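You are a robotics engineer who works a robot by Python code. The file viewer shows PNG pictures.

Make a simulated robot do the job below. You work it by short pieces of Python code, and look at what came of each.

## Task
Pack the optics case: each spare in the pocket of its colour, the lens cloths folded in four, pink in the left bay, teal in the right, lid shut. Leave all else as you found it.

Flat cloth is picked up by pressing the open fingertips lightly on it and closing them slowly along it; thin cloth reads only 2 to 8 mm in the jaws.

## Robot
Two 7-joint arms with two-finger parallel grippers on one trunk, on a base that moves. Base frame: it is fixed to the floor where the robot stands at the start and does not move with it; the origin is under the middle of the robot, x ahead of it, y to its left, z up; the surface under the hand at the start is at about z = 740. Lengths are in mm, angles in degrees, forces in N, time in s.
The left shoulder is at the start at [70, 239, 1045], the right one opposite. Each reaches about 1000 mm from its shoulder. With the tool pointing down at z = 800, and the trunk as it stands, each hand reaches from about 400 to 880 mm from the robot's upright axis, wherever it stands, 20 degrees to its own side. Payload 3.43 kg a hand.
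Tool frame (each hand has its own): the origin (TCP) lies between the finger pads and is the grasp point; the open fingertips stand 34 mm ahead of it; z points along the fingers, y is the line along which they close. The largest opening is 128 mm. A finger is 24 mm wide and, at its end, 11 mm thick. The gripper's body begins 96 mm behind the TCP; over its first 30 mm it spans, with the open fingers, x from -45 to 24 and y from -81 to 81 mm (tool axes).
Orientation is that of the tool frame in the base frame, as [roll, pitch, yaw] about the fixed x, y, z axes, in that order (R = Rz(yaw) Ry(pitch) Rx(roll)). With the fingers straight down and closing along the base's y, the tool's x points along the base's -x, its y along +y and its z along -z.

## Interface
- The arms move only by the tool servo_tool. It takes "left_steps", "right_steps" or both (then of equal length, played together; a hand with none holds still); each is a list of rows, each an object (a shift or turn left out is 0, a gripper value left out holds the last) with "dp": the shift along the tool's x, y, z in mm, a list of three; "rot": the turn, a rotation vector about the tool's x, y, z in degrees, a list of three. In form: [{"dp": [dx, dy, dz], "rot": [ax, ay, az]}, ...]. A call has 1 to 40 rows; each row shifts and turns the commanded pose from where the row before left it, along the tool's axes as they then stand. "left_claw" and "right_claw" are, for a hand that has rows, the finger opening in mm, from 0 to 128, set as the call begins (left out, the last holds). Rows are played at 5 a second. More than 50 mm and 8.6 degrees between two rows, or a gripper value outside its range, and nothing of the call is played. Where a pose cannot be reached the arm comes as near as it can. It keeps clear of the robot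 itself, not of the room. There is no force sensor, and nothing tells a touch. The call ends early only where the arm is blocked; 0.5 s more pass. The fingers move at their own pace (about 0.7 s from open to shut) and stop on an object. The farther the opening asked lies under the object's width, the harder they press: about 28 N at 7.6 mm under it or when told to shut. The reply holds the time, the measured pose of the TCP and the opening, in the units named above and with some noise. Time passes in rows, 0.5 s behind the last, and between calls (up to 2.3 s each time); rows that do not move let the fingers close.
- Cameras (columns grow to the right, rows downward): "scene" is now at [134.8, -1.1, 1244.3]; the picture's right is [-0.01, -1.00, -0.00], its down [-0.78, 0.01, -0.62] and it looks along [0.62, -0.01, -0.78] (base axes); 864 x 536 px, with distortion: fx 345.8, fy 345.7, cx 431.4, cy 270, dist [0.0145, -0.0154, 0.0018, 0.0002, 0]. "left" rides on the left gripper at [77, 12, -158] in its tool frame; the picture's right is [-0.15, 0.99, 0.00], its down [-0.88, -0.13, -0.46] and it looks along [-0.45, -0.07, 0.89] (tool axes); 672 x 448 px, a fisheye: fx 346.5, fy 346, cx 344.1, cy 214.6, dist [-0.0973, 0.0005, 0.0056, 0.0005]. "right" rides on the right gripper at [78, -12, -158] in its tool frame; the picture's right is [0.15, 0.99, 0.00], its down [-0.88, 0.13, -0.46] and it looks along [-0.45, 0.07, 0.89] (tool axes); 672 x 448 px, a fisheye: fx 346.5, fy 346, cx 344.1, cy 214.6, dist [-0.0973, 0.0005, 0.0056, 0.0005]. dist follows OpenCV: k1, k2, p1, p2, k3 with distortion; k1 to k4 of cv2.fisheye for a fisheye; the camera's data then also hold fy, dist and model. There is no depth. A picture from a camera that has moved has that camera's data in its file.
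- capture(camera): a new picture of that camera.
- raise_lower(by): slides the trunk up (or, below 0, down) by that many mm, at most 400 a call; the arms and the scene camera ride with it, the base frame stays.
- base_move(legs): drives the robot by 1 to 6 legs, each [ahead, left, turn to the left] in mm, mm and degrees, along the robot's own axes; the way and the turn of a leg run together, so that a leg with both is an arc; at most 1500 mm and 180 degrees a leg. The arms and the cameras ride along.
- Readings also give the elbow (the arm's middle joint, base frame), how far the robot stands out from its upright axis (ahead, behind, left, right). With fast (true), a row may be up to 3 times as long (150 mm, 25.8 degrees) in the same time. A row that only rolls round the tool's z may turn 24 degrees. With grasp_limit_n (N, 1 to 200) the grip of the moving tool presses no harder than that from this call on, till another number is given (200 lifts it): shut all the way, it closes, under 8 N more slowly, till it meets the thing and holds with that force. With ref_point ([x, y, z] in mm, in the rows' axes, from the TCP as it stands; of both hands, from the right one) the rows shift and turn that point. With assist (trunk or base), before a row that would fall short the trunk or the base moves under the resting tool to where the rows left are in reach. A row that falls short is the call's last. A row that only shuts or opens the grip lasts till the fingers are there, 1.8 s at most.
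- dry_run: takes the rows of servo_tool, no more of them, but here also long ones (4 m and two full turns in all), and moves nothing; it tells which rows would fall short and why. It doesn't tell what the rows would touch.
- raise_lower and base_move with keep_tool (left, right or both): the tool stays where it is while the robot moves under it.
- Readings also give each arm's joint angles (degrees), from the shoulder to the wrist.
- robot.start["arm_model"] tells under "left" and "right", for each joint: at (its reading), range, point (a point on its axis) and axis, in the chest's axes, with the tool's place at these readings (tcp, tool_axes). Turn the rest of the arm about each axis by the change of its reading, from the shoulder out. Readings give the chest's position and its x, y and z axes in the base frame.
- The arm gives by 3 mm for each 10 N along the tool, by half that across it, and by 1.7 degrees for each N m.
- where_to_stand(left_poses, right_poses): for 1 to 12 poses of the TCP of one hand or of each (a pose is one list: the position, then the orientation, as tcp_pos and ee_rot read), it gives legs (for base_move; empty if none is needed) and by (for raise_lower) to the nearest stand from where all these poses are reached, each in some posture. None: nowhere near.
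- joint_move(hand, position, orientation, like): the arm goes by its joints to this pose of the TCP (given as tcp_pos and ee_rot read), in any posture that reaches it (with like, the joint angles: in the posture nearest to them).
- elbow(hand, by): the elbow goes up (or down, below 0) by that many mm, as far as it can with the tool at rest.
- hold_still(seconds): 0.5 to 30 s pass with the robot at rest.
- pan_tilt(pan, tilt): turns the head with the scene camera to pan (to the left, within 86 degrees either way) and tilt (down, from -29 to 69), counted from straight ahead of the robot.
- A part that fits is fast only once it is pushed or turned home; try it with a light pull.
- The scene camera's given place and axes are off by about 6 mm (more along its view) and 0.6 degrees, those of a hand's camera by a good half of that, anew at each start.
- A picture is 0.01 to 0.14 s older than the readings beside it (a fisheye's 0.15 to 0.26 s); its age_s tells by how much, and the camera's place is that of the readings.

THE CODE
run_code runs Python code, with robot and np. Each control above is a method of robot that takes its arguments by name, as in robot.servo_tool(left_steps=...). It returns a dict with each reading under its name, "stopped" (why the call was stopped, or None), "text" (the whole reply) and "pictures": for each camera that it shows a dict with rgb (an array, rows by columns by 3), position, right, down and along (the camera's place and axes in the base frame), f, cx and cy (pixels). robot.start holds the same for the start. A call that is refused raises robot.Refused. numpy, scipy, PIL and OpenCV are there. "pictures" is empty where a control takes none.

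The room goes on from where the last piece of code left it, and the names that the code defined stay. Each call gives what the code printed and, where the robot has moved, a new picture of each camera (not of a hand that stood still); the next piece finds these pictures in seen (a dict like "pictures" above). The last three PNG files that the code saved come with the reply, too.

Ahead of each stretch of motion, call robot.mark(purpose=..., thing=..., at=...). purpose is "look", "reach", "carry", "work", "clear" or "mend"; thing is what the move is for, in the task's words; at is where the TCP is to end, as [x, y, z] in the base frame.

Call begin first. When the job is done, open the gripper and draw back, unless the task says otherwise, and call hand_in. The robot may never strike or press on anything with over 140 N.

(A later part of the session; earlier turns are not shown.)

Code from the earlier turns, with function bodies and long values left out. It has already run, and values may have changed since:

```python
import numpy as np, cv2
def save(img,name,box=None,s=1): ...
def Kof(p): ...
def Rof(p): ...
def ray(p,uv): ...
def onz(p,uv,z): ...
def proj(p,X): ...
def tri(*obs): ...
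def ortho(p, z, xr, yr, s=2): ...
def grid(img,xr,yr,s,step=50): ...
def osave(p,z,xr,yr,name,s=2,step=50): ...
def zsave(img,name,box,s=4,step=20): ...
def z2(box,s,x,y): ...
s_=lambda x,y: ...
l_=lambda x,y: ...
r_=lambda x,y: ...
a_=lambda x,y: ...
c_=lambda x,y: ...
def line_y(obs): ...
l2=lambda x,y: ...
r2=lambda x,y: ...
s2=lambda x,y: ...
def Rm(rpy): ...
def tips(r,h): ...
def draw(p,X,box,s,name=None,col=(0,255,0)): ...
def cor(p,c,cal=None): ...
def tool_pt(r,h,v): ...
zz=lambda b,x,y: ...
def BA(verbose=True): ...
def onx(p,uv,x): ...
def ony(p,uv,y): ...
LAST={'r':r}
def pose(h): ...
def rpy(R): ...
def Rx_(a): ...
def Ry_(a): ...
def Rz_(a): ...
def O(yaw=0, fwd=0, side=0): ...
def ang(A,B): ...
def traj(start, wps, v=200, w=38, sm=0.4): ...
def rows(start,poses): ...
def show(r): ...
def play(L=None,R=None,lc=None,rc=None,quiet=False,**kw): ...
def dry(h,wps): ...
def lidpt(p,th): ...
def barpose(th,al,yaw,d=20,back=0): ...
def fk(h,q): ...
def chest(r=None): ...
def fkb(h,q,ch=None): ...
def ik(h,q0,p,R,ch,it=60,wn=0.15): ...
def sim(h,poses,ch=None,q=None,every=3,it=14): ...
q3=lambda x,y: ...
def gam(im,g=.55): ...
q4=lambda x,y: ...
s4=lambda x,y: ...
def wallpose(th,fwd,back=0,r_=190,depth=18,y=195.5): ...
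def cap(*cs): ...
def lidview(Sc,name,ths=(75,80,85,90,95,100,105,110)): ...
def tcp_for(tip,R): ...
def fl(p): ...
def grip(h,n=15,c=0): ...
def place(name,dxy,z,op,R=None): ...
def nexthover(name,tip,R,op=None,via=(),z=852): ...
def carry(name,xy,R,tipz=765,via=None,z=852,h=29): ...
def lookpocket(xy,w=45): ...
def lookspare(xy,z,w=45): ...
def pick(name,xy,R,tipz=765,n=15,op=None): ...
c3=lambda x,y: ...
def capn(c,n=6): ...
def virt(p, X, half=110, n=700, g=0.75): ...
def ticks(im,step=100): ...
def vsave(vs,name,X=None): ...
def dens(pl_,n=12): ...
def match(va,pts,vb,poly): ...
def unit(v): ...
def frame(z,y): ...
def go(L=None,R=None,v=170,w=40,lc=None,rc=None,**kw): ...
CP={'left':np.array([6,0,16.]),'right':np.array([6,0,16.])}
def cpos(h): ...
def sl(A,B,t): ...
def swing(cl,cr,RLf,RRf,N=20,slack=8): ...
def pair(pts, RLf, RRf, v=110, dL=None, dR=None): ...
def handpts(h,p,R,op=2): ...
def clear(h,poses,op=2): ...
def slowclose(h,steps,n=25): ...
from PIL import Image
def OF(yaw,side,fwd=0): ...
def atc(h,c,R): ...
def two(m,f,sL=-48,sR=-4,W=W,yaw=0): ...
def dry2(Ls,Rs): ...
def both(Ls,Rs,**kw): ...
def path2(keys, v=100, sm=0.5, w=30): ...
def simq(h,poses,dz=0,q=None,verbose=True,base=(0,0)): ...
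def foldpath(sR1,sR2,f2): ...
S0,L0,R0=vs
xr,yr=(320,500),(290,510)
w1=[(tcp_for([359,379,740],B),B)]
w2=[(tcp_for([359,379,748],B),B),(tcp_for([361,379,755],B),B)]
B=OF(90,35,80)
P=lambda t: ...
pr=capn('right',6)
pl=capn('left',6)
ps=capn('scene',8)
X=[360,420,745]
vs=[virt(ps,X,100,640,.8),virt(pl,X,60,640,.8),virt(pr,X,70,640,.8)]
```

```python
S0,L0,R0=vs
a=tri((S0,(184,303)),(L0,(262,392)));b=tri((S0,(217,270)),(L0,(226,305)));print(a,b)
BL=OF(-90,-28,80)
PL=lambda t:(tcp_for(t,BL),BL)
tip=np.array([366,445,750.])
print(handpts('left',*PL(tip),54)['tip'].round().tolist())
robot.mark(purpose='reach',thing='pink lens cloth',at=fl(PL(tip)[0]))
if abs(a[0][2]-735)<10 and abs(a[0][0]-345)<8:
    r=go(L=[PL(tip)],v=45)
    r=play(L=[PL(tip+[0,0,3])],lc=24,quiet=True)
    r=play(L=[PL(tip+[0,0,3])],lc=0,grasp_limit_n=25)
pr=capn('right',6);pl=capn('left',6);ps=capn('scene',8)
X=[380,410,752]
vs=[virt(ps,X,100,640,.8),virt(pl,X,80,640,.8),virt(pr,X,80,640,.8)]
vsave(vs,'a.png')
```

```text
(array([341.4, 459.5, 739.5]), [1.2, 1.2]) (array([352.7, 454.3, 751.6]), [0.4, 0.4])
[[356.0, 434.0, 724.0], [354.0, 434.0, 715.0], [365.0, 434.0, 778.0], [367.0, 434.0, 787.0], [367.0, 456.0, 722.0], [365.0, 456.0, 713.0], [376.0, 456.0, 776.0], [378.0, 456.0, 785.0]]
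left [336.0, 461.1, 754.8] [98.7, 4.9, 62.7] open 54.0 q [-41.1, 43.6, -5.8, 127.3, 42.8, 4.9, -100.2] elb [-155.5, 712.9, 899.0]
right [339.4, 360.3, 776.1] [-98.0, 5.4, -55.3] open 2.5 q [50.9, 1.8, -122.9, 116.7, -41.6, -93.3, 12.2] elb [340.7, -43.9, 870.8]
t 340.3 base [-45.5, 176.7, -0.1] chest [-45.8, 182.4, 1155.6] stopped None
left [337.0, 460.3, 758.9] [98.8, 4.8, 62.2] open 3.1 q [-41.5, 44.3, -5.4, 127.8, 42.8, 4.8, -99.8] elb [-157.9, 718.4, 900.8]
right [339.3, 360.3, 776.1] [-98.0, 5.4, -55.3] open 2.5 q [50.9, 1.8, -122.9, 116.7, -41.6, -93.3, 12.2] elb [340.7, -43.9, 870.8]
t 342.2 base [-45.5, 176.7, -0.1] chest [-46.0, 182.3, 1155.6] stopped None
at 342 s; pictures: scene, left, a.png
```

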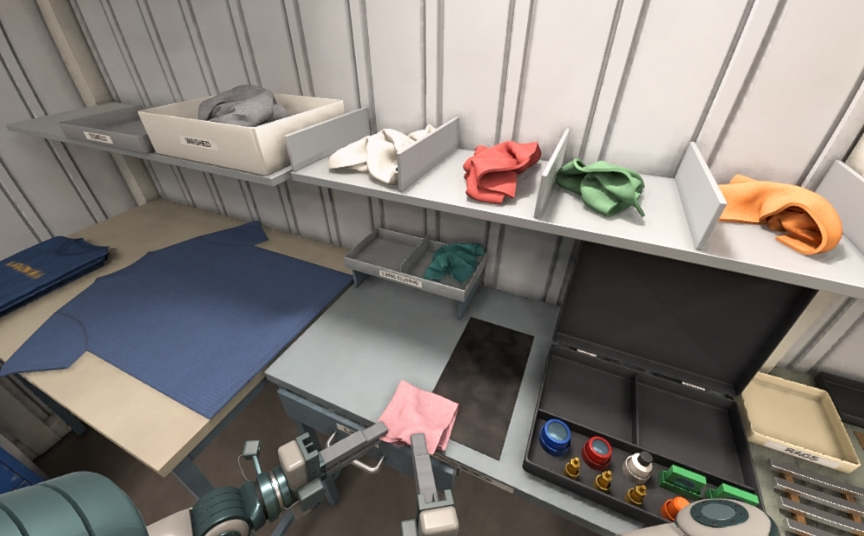

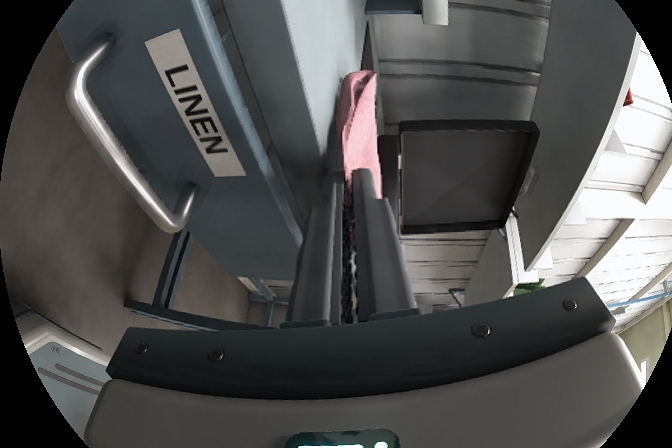

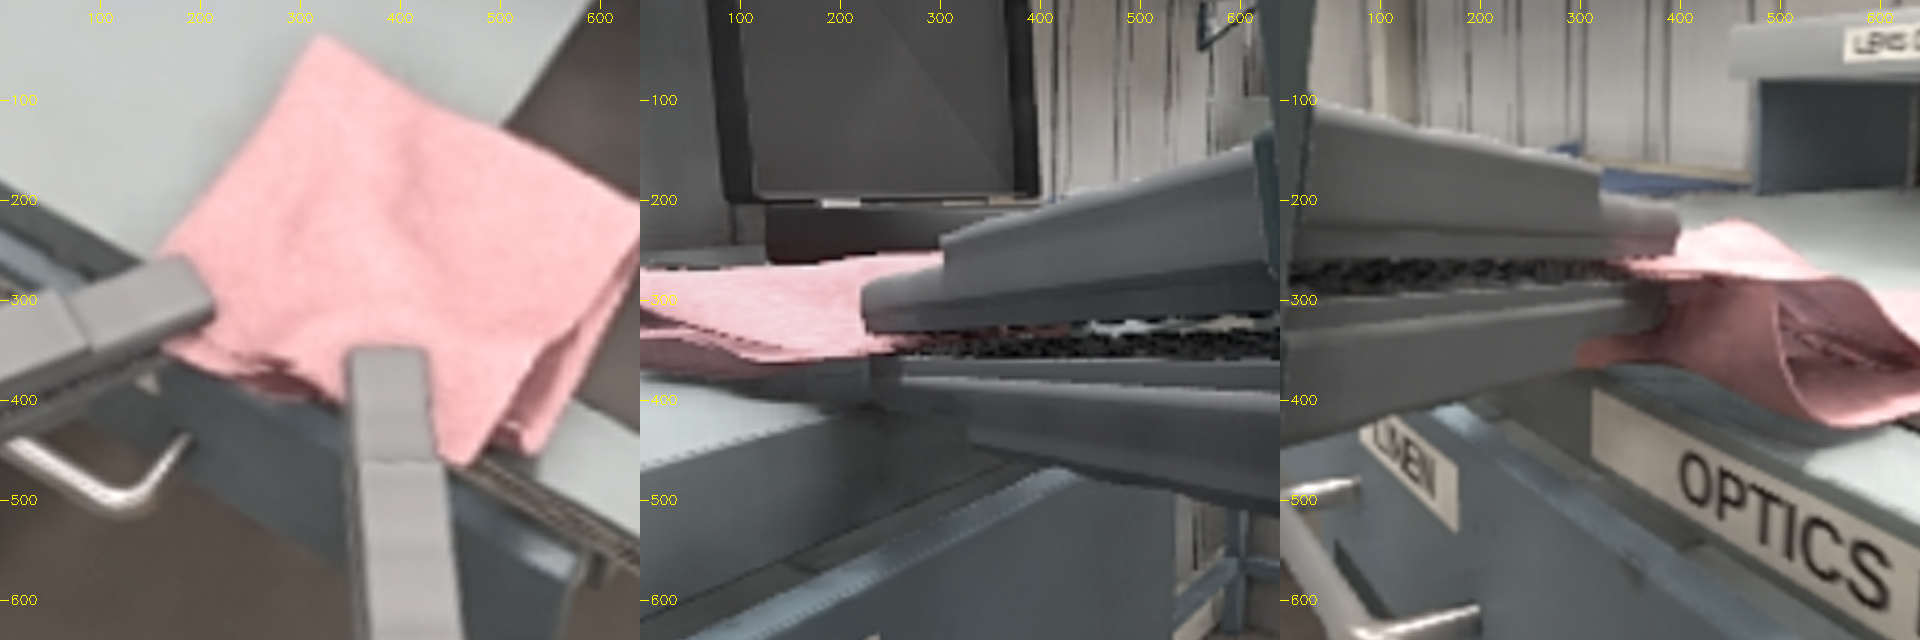

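```python
CP['left']=np.array([0,0,34.]);CP['right']=np.array([0,0,34.]);W=66
print(cpos('left'),cpos('right'))
Ls,Rs=path2([([385,412,815],68,-28,35),([450,405,895],48,-28,33),([560,250,905],42,-28,28),([618,128,900],40,-28,25),([622,126,868],40,-28,25,50)],v=120,sm=.7)
clear('left',Ls,4);clear('right',Rs,4);print(len(Ls))
fin=[two([600,126,838],37,-28,25,W),two([578,126,805],33,-28,25,W),two([565,126,768],30,-28,25,W)]
print(dry2(Ls+[c[0] for c in fin],Rs+[c[1] for c in fin]))
simq('right',Rs[::4]+[c[1] for c in fin]);simq('left',Ls[::5]+[c[0] for c in fin]);
for k,h in enumerate(('left','right')):
    hp=handpts(h,*fin[-1][k],14);print(h,{n:v[np.argmin(v[:,2])].round().tolist() for n,v in hp.items()})
```

```text
[366.5 444.2 753.7] [366.7 379.8 771.4]
left lowest {'tip': 744, 'step': 742, 'body': 711, 'cam': 768, 'wrist': 753} shelf gap 31
right lowest {'tip': 761, 'step': 758, 'body': 726, 'cam': 780, 'wrist': 766} shelf gap 31
27
left hand would fall short: row 6, 7, 8, 9, 10, 11, 12, 14 (row 6: joint 4 at its end (1 is at the shoulder); short by 26.0 mm and 5.0 degrees; another posture of the arm reaches the last pose; with assist the robot looks for a place from which the rows are in reach)
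r [341. 360. 779.] q [ 26.  11. -95. 117. -50. -69. -11.] err 0 0 elb [ 203. -107.  772.] wr [151. 225. 815.]
r [375. 358. 845.] q [ 24.   6. -77. 128. -22. -77. -29.] err 0 0 elb [204. -73. 769.] wr [200. 224. 931.]
r [437. 338. 912.] q [ 40.   3. -64. 129.   9. -93. -25.] err 0 0 elb [305. -54. 836.] wr [ 290.  211. 1046.]
r [493. 265. 922.] q [ 55.  18. -69. 129.  25. -85. -12.] err 0 0 elb [ 369. -162.  931.] wr [ 350.  147. 1067.]
r [546. 187. 927.] q [ 64.  31. -72. 125.  37. -74. -11.] err 0 0 elb [ 371. -249. 1001.] wr [ 407.   77. 1082.]
r [587. 104. 924.] q [ 67.  41. -73. 121.  45. -65. -19.] err 0 0 elb [ 340. -314. 1032.] wr [ 449.    2. 1086.]
r [601.  79. 897.] q [ 65.  43. -72. 118.  45. -61. -23.] err 0 0 elb [ 325. -327. 1023.] wr [ 464.  -21. 1061.]
r [581.  79. 863.] q [ 61.  43. -73. 119.  45. -61. -22.] err 0 0 elb [ 315. -329. 1004.] wr [ 453.  -21. 1033.]
r [561.  79. 831.] q [ 58.  43. -73. 119.  45. -61. -22.] err 0 0 elb [ 306. -329.  988.] wr [ 445.  -21. 1010.]
r [550.  79. 795.] q [ 54.  43. -73. 117.  45. -60. -23.] err 0 0 elb [ 297. -326.  970.] wr [443. -21. 980.]
l [338. 460. 763.] q [-41.  44.  -4. 128.  37.   2. -93.] err 0 0 elb [-158.  715.  897.] wr [134. 572. 802.]
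l [388. 458. 866.] q [-24.  47.   8. 144.  45. -47. -69.] err 15 2 elb [-68. 739. 879.] wr [215. 574. 967.]
l [464. 403. 919.] q [ 17.  51. -17. 142.  50. -71. -46.] err 0 0 elb [133. 750. 902.] wr [ 314.  514. 1064.]
l [534. 305. 926.] q [ 44.  43. -45. 132.  45. -75. -32.] err 0 0 elb [268. 695. 935.] wr [ 394.  416. 1080.]
l [587. 200. 923.] q [ 58.  30. -61. 119.  42. -73. -24.] err 0 0 elb [354. 613. 966.] wr [ 453.  311. 1082.]
l [603. 175. 892.] q [ 59.  28. -67. 114.  39. -69. -23.] err 0 0 elb [364. 596. 965.] wr [ 469.  286. 1052.]
l [582. 175. 862.] q [ 58.  29. -70. 115.  39. -68. -20.] err 0 0 elb [357. 602. 959.] wr [ 457.  286. 1028.]
l [562. 175. 830.] q [ 56.  30. -72. 115.  40. -67. -18.] err 0 0 elb [350. 605. 951.] wr [ 448.  286. 1005.]
l [550. 175. 794.] q [ 54.  30. -73. 113.  40. -65. -18.] err 0 0 elb [341. 605. 936.] wr [446. 286. 974.]
left {'tip': [553.0, 170.0, 755.0], 'step': [526.0, 190.0, 783.0], 'body': [457.0, 243.0, 824.0], 'cam': [501.0, 331.0, 859.0], 'wrist': [446.0, 286.0, 926.0]}
right {'tip': [553.0, 82.0, 755.0], 'step': [526.0, 64.0, 784.0], 'body': [454.0, 14.0, 828.0], 'cam': [496.0, -73.0, 867.0], 'wrist': [443.0, -21.0, 932.0]}
at 342 s; pictures: scene
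```

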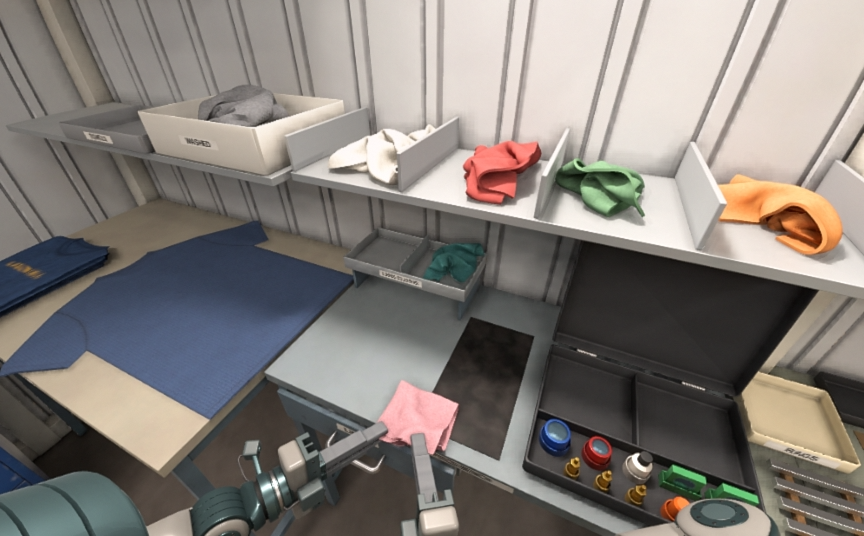

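```python
robot.mark(purpose='carry',thing='pink lens cloth',at=[603,175,892])
r=robot.raise_lower(by=130);LAST['r']=r;show(r)
Ls,Rs=path2([([450,405,905],55,-28,33),([560,250,905],42,-28,28),([618,128,900],40,-28,25),([622,126,872],40,-28,25,50)],v=120,sm=.7)
clear('left',Ls,4);clear('right',Rs,4);print(len(Ls))
t=dry2(Ls+[c[0] for c in fin],Rs+[c[1] for c in fin]);print(t)
ps=capn('scene',6);pr=capn('right',4);pl=capn('left',4)
X=[385,400,840]
vsave([virt(ps,X,110,640,.8),virt(pl,X,100,640,.8),virt(pr,X,100,640,.8)],'a.png')
```

```text
left [335.3, 462.2, 888.2] [98.8, 4.9, 62.2] open 3.1 q [-41.4, 44.3, -5.5, 127.5, 41.0, 5.0, -97.9] elb [-156.1, 715.5, 1031.5]
right [340.5, 360.8, 905.2] [-98.1, 5.4, -55.2] open 2.5 q [50.9, 1.7, -123.0, 116.6, -41.5, -93.3, 12.3] elb [344.5, -44.0, 1000.9]
t 344.3 base [-45.5, 176.7, -0.1] chest [-45.0, 182.8, 1284.4] stopped None
left lowest {'tip': 859, 'step': 869, 'body': 838, 'cam': 894, 'wrist': 880} shelf gap 31
right lowest {'tip': 860, 'step': 884, 'body': 852, 'cam': 907, 'wrist': 893} shelf gap 32
25
every row is in reach
at 345 s; pictures: scene, right, left, a.png
```

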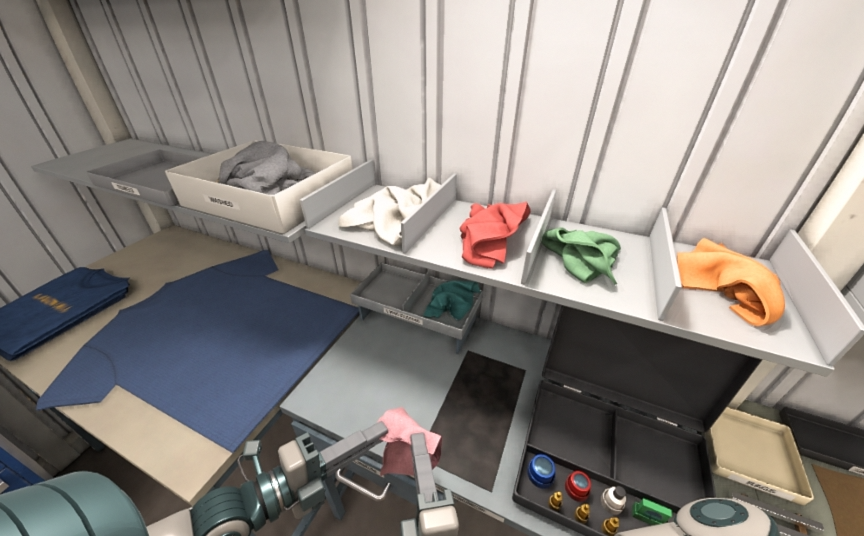

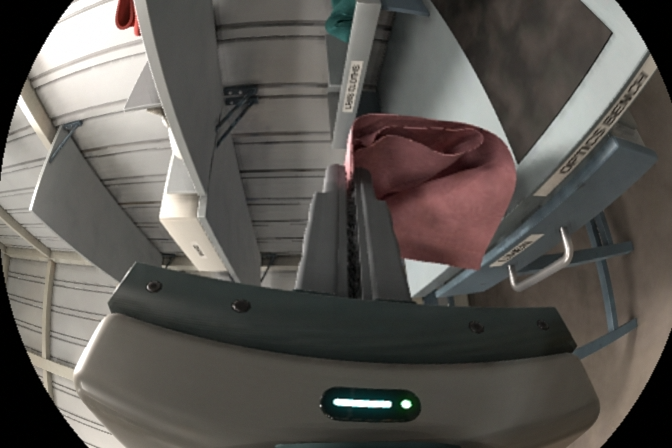

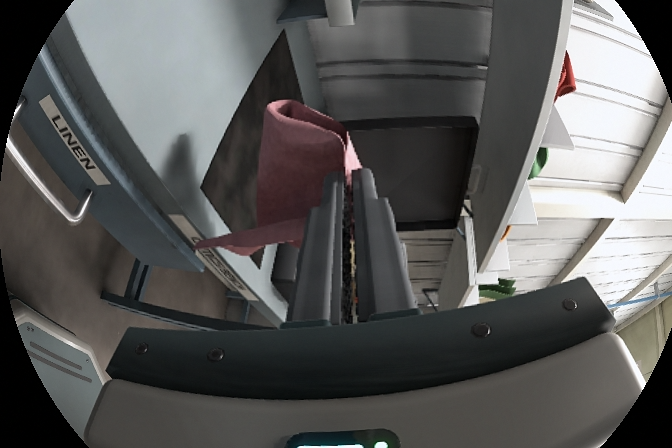

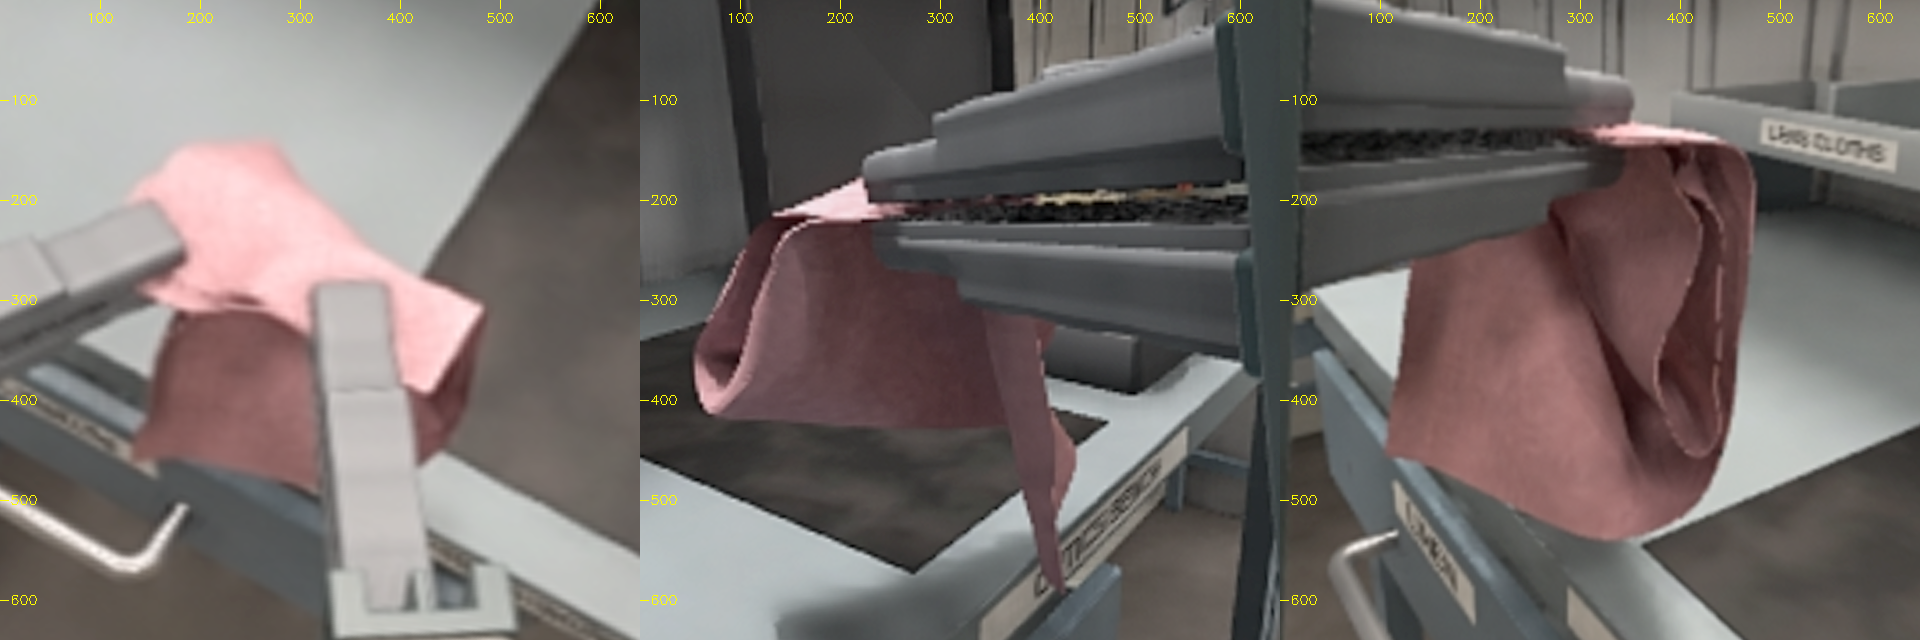

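```python
ps=capn('scene',12);pr=capn('right',8);pl=capn('left',8)
X=[385,400,840]
S0,L0,R0=[virt(ps,X,110,640,.8),virt(pl,X,100,640,.8),virt(pr,X,100,640,.8)]
print('K',tri((S0,(135,457)),(L0,(425,595)),(R0,(108,457))))
print('spine left',tri((L0,(70,414)),(S0,(262,142))), ony(L0,(70,414),460))
print('spine right inner', ony(R0,(405,455),345),'outer',ony(R0,(345,540),350))
print('hem bulge',tri((L0,(435,465)),(R0,(330,538))))
print(cpos('left'),cpos('right'))
X=[385,400,845]
vs=[virt(pl,X,85,900,.6),virt(pr,X,85,900,.6)];vsave(vs,'a.png')
```

```text
K (array([325.5, 441.6, 789.2]), [1.5, 1.5, 0.8])
spine left (array([443.6, 457.9, 816.9]), [5.5, 5.5]) [433.1 460.  817.5]
spine right inner [375.7 345.  822.8] outer [360.4 350.  798.9]
hem bulge (array([363.1, 365.4, 784.9]), [3.7, 3.7])
[364.8 446.1 883. ] [367.9 380.4 900.4]
at 345 s; pictures: a.png
```

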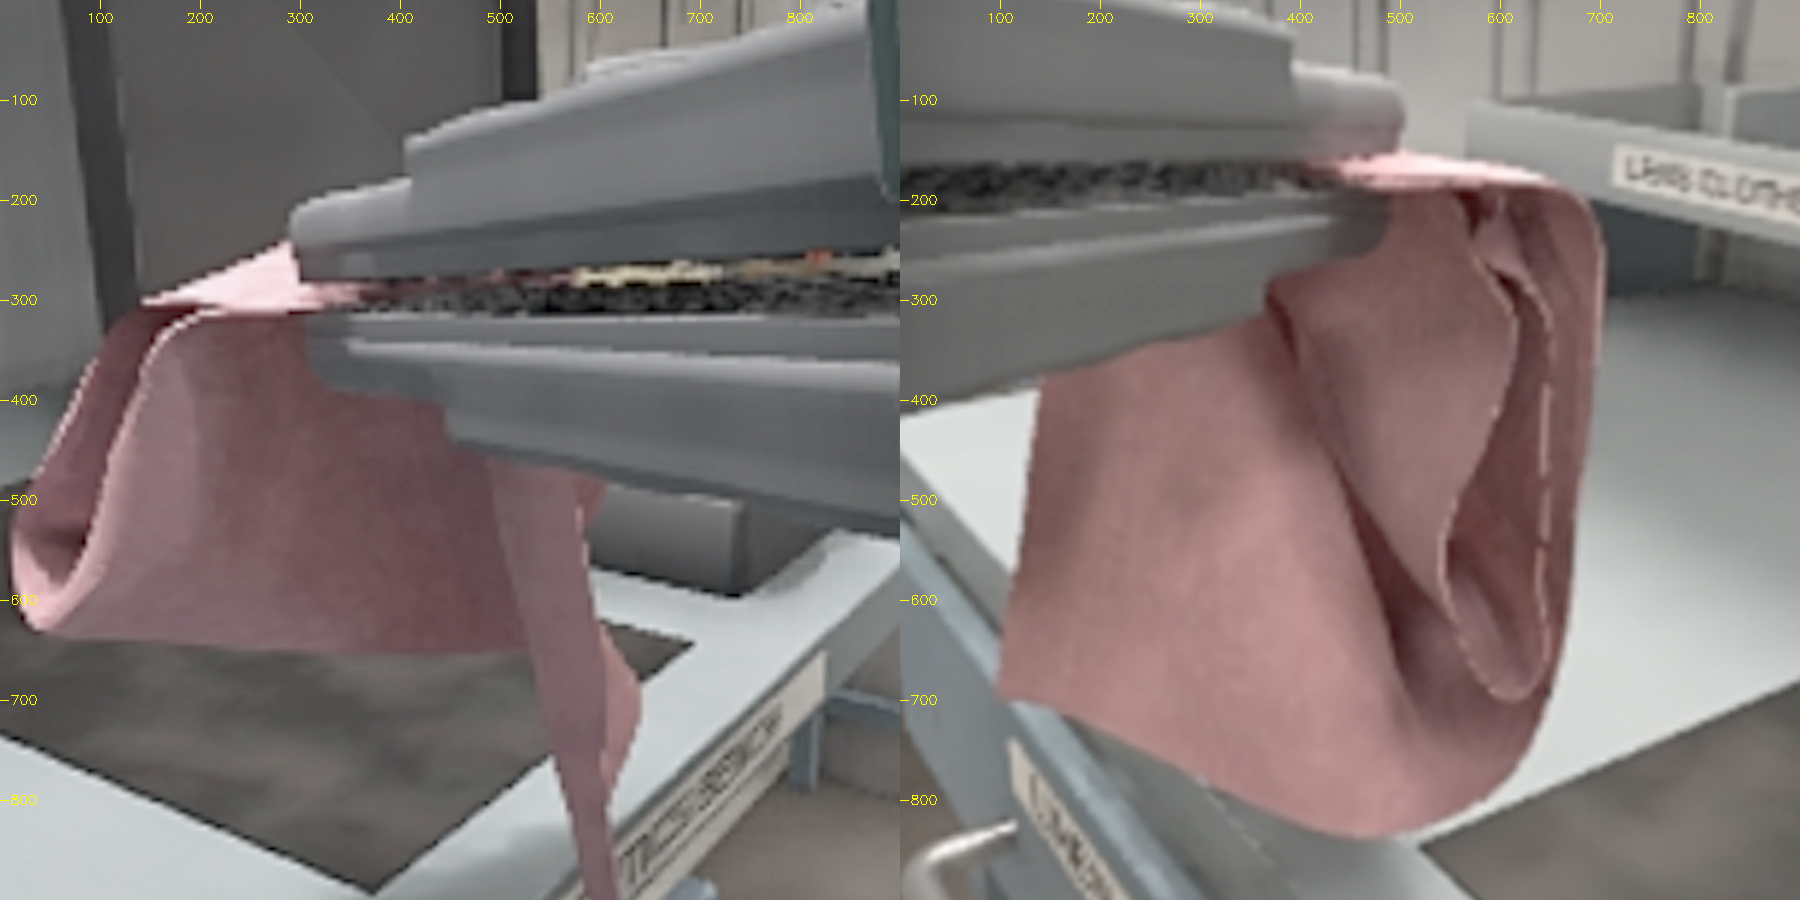

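```python
Ls,Rs=path2([([410,335,885],80,-28,35,110),([422,322,852],80,-28,35,80),([430,350,833],80,-28,35),([426,400,815],80,-28,35),([406,450,793],80,-28,35),([384,485,775],80,-28,35),([368,503,765],80,-28,35)],v=70,sm=.4)
clear('left',Ls,4);clear('right',Rs,4);print(len(Ls))
for k,h in enumerate(('left','right')):
    worst=min((max(374-v[0],v[2]-740),n) for q in (Ls,Rs)[k] for n,vv in handpts(h,*q,4).items() for v in vv);print(h,'bench gap',worst)
robot.mark(purpose='mend',thing='pink lens cloth',at=fl(Rs[-1][0]))
r=both(Ls,Rs)
ps=capn('scene',8);pr=capn('right',6);pl=capn('left',6)
X=[385,485,752]
vs=[virt(ps,X,110,640,.8),virt(pl,X,90,640,.7),virt(pr,X,90,640,.7)];vsave(vs,'a.png')
```

```text
left lowest {'tip': 752, 'step': 749, 'body': 717, 'cam': 774, 'wrist': 758} shelf gap 201
right lowest {'tip': 751, 'step': 749, 'body': 715, 'cam': 770, 'wrist': 755} shelf gap 196
24
left bench gap (np.float64(12.20403238772019), 'tip')
right bench gap (np.float64(11.987100928750351), 'tip')
left [338.9, 551.7, 772.1] [99.1, 4.7, 62.3] open 3.1 q [-30.1, 56.0, -25.8, 100.6, 40.8, 32.5, -90.0] elb [-77.1, 769.2, 1053.0]
right [340.0, 450.5, 771.6] [-98.2, 5.8, -55.8] open 2.5 q [37.7, -8.1, -122.4, 82.6, -47.8, -78.9, 24.4] elb [264.8, 28.1, 942.1]
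t 349.9 base [-45.5, 176.7, -0.1] chest [-46.3, 183.5, 1285.0] stopped None
at 350 s; pictures: scene, right, left, a.png
```

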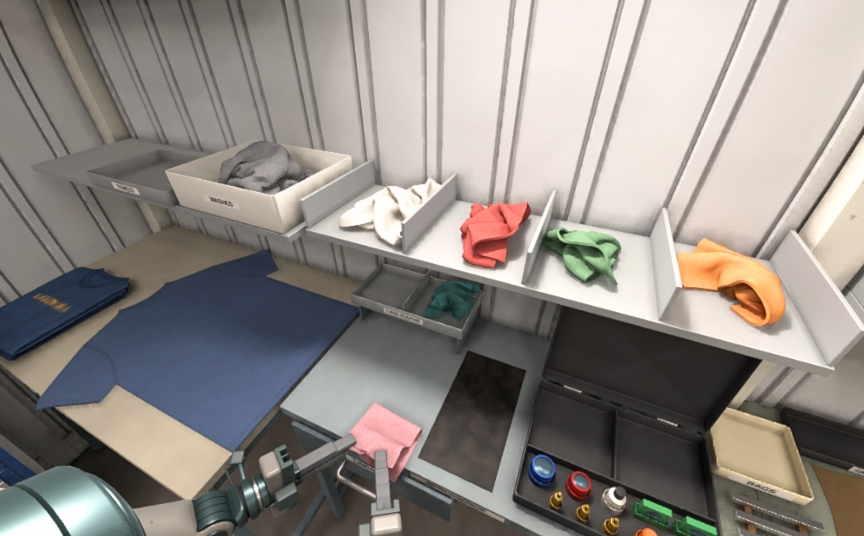

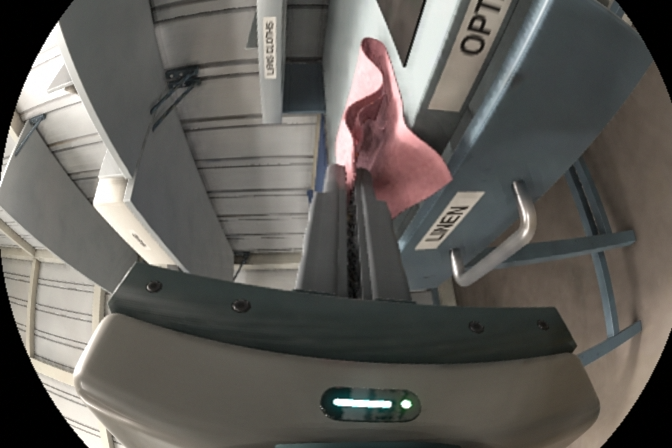

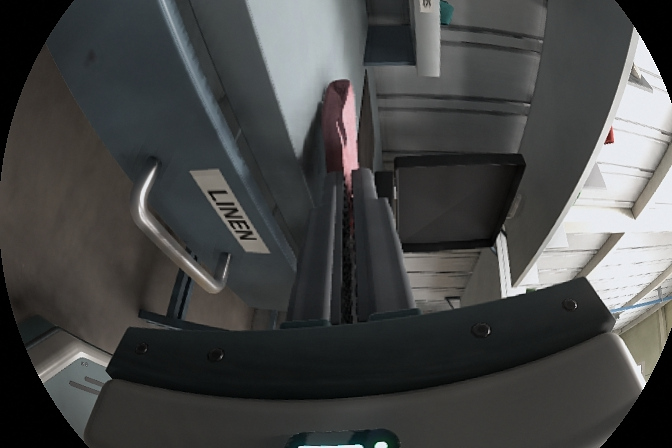

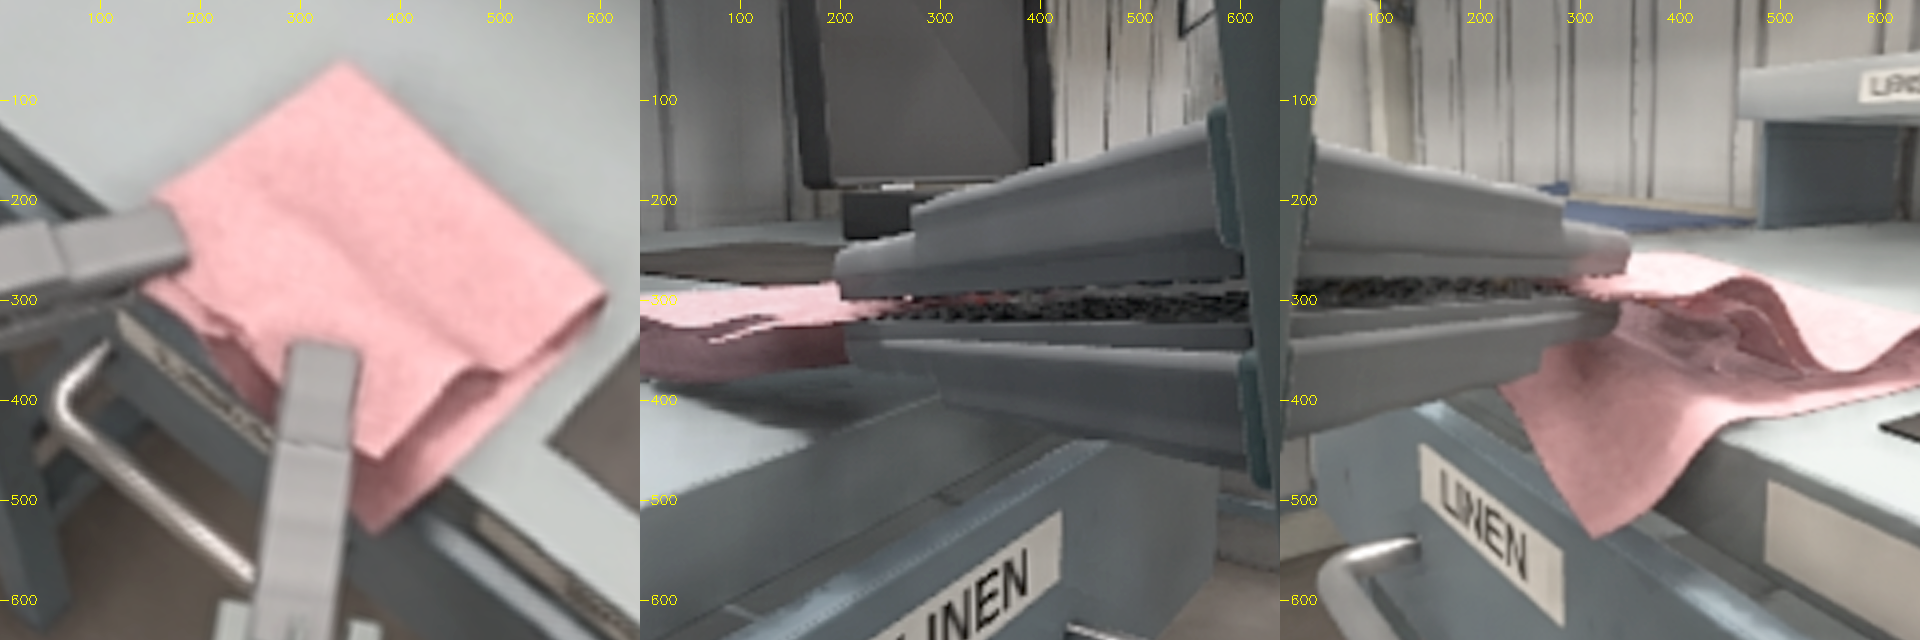

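```python
ps=capn('scene',14);pr=capn('right',8)
S0,L0,R0=vs
print('K',tri((S0,(372,532)),(R0,(315,538))))
print('hem at edge',onz(R0,(440,424),742),onz(S0,(452,468),742))
print('spine R',tri((S0,(607,293)),(R0,(660,335))),onz(S0,(607,293),755),'spine L',onz(S0,(342,62),762))
print('L4 corner',onz(S0,(377,457),768))
print(cpos('left'),cpos('right'))
xr,yr=(320,500),(390,600)
Image.fromarray(gam(grid(ortho(ps,755,xr,yr,4),xr,yr,4),.9)).save('b.png')
vsave([virt(pr,[365,455,745],55,900,.6)],'a.png')
```

```text
K (array([346.9, 429.2, 719.5]), [0.5, 0.5])
hem at edge [372.3 420.5 742. ] [375.4 417.8 742. ]
spine R (array([455.8, 420.5, 750.8]), [4.3, 4.3]) [456.3 416.  755. ] spine L [465.1 543.7 762. ]
L4 corner [352.7 432.5 768. ]
[368.4 535.7 766.7] [367.6 469.8 766.8]
at 350 s; pictures: b.png, a.png
```

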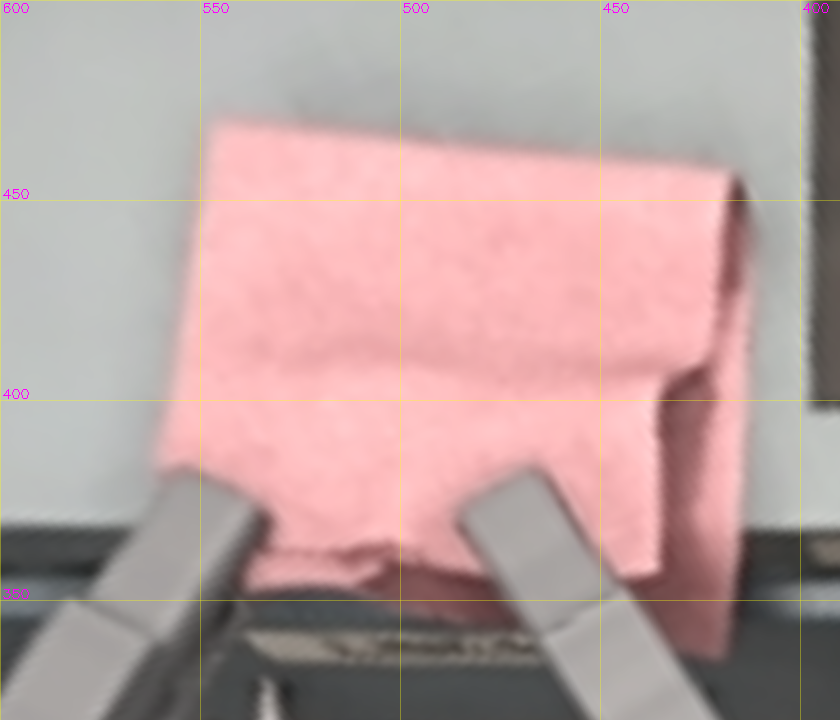

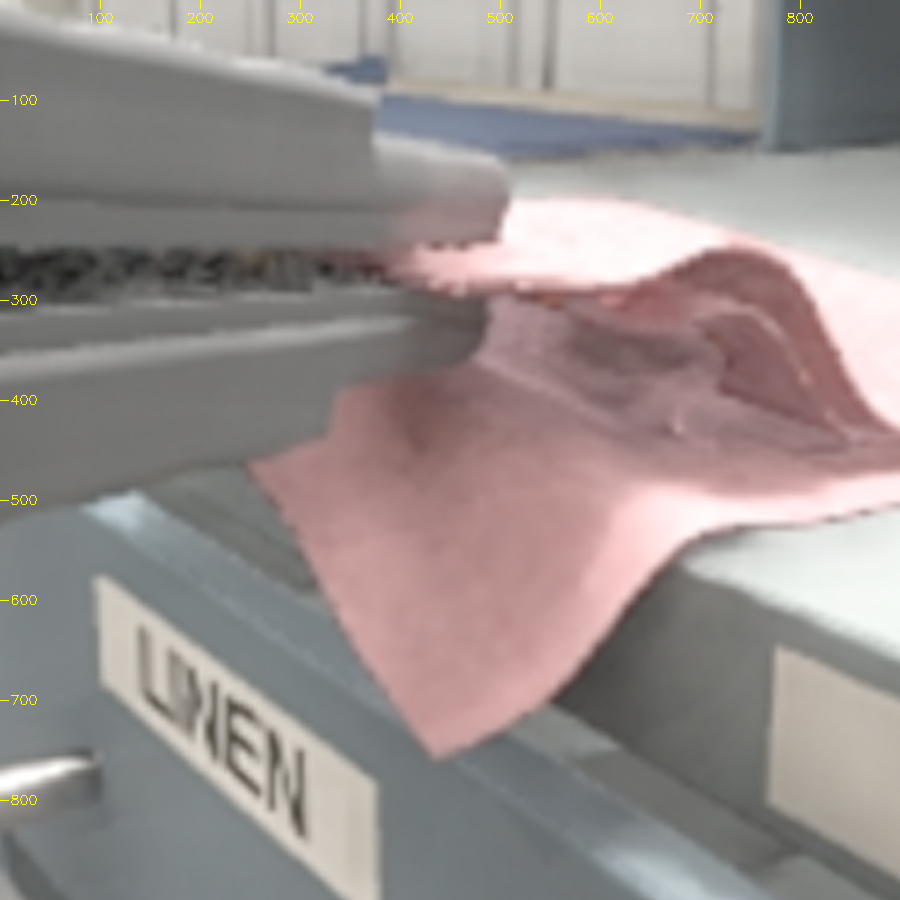

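```python
B=OF(90,35,80);P=lambda t:(tcp_for(t,B),B)
robot.mark(purpose='mend',thing='pink lens cloth',at=fl(P([362,466,765])[0]))
r=play(R=[pose('right')],rc=16,quiet=True)
r=go(R=[P([345,452,762]),P([328,440,756])],v=55,quiet=True)
r=go(R=[P([328,440,739]),P([359,464,738])],v=50,rc=54)
pr=capn('right',6);pl=capn('left',6);ps=capn('scene',10)
X=[360,460,738]
vs=[virt(ps,[385,480,750],100,640,.8),virt(pl,X,50,640,.7),virt(pr,X,50,640,.7)];vsave(vs,'a.png')
```

```text
left [339.0, 551.7, 772.1] [99.1, 4.6, 62.4] open 3.1 q [-30.1, 56.0, -25.8, 100.6, 40.7, 32.5, -90.0] elb [-76.6, 769.1, 1055.2]
right [331.8, 443.4, 743.4] [-97.9, 5.8, -55.3] open 53.7 q [33.5, -7.0, -121.3, 78.0, -52.9, -75.6, 26.3] elb [242.0, 20.8, 926.5]
t 354.1 base [-45.5, 176.7, -0.1] chest [-45.8, 183.4, 1284.9] stopped None
at 354 s; pictures: scene, right, a.png
```

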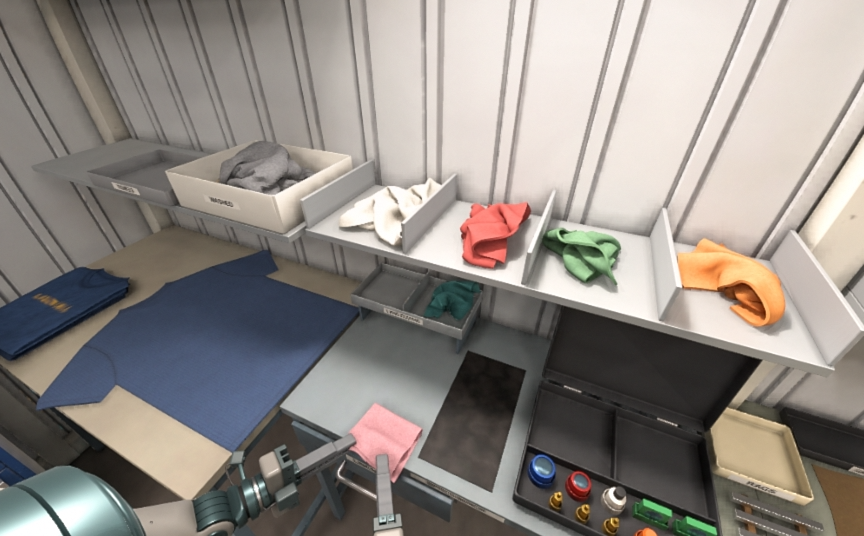

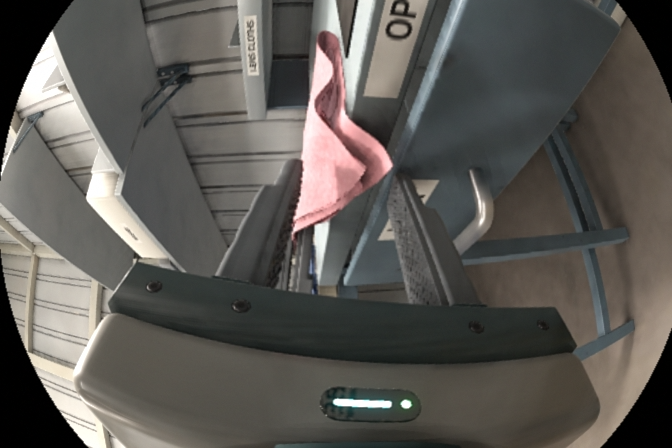

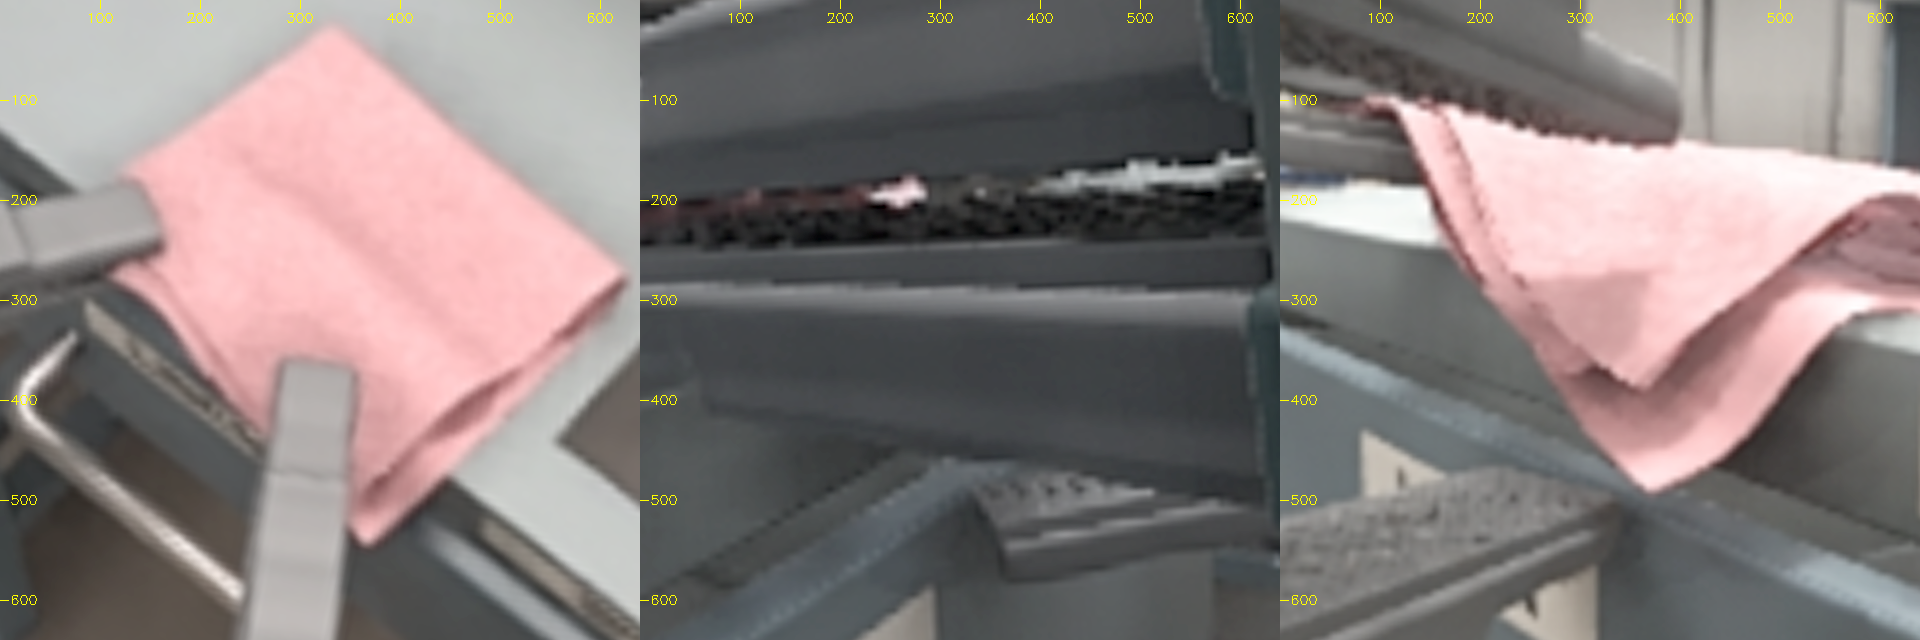

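```python
r=go(R=[P([359,452,740]),P([359,452,762]),P([360,455,776]),P([369,465,780])],v=35)
pr=capn('right',6);pl=capn('left',6);ps=capn('scene',10)
X=[362,458,752]
vs=[virt(ps,[385,480,750],100,640,.8),virt(pl,X,50,640,.7),virt(pr,X,50,640,.7)];vsave(vs,'a.png')
```

```text
left [339.0, 551.7, 772.1] [99.1, 4.6, 62.4] open 3.1 q [-30.2, 56.1, -25.7, 100.8, 40.8, 32.4, -90.1] elb [-77.5, 765.8, 1054.5]
right [340.9, 445.9, 785.0] [-98.2, 5.4, -55.3] open 53.7 q [36.7, -6.0, -119.1, 85.8, -49.3, -77.3, 20.1] elb [264.1, 13.5, 936.1]
t 356.7 base [-45.5, 176.7, -0.1] chest [-44.7, 183.1, 1284.9] stopped None
at 357 s; pictures: scene, right, a.png
```

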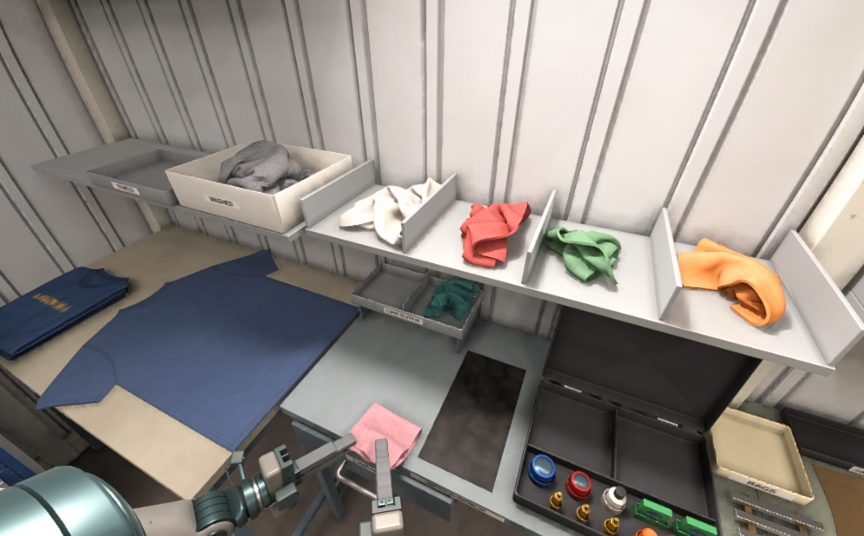

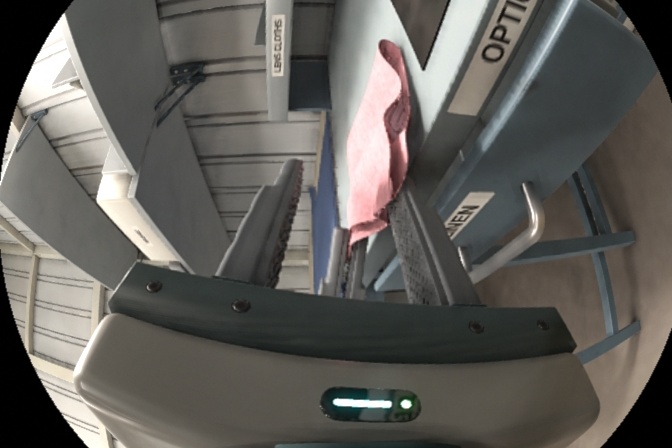

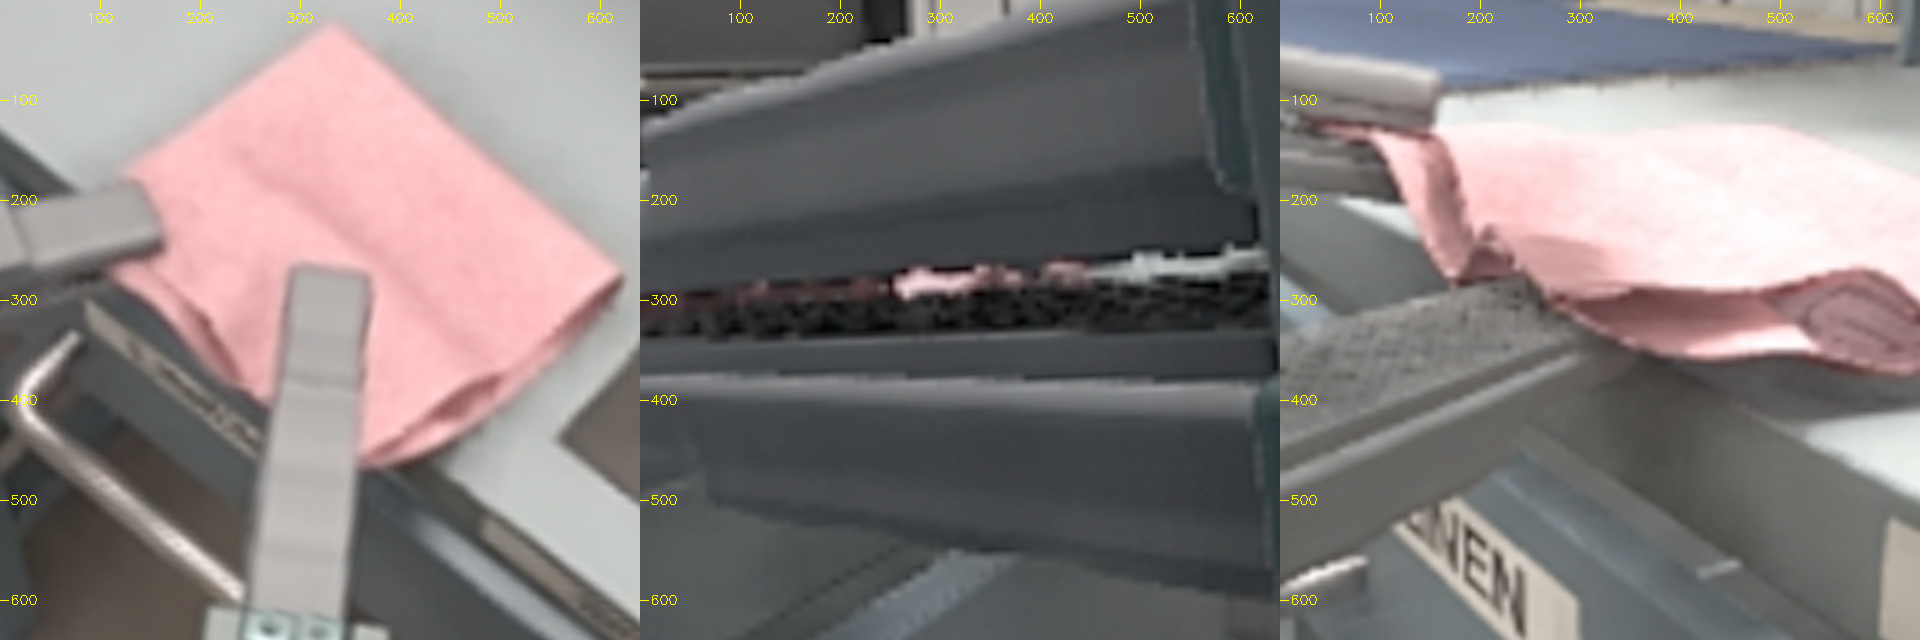

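```python
pr=capn('right',12)
p,R=pose('right');op=LAST['r']['right_opening']
# map picture onto the lower pad's plane (tool y = +-op/2)
sgn=1 if R[2,1]<0 else -1
zs=np.arange(50,-10,-.08);xs=np.arange(-30,40,.08);Z,Xx=np.meshgrid(zs,xs,indexing='ij')
Pw=p+np.c_[Xx.ravel(),np.full(Z.size,sgn*(op/2-.5)),Z.ravel()]@R.T
uv=proj(pr,Pw).reshape(len(zs),len(xs),2).astype(np.float32);im=gam(cv2.remap(pr['rgb'],uv[...,0],uv[...,1],cv2.INTER_CUBIC),.6)
for z in range(-10,51,10): r_=int((50-z)/.08);cv2.line(im,(0,r_),(30,r_),(255,255,0),1);cv2.putText(im,str(z),(32,r_+4),0,.5,(255,255,0),1)
cv2.rectangle(im,(int(18/.08),int(16/.08)),(int(42/.08),749),(0,255,0),1)
Image.fromarray(im).save('b.png')
vsave([virt(pr,[358,452,755],28,900,.6)],'a.png')
```

```text
at 357 s; pictures: b.png, a.png
```

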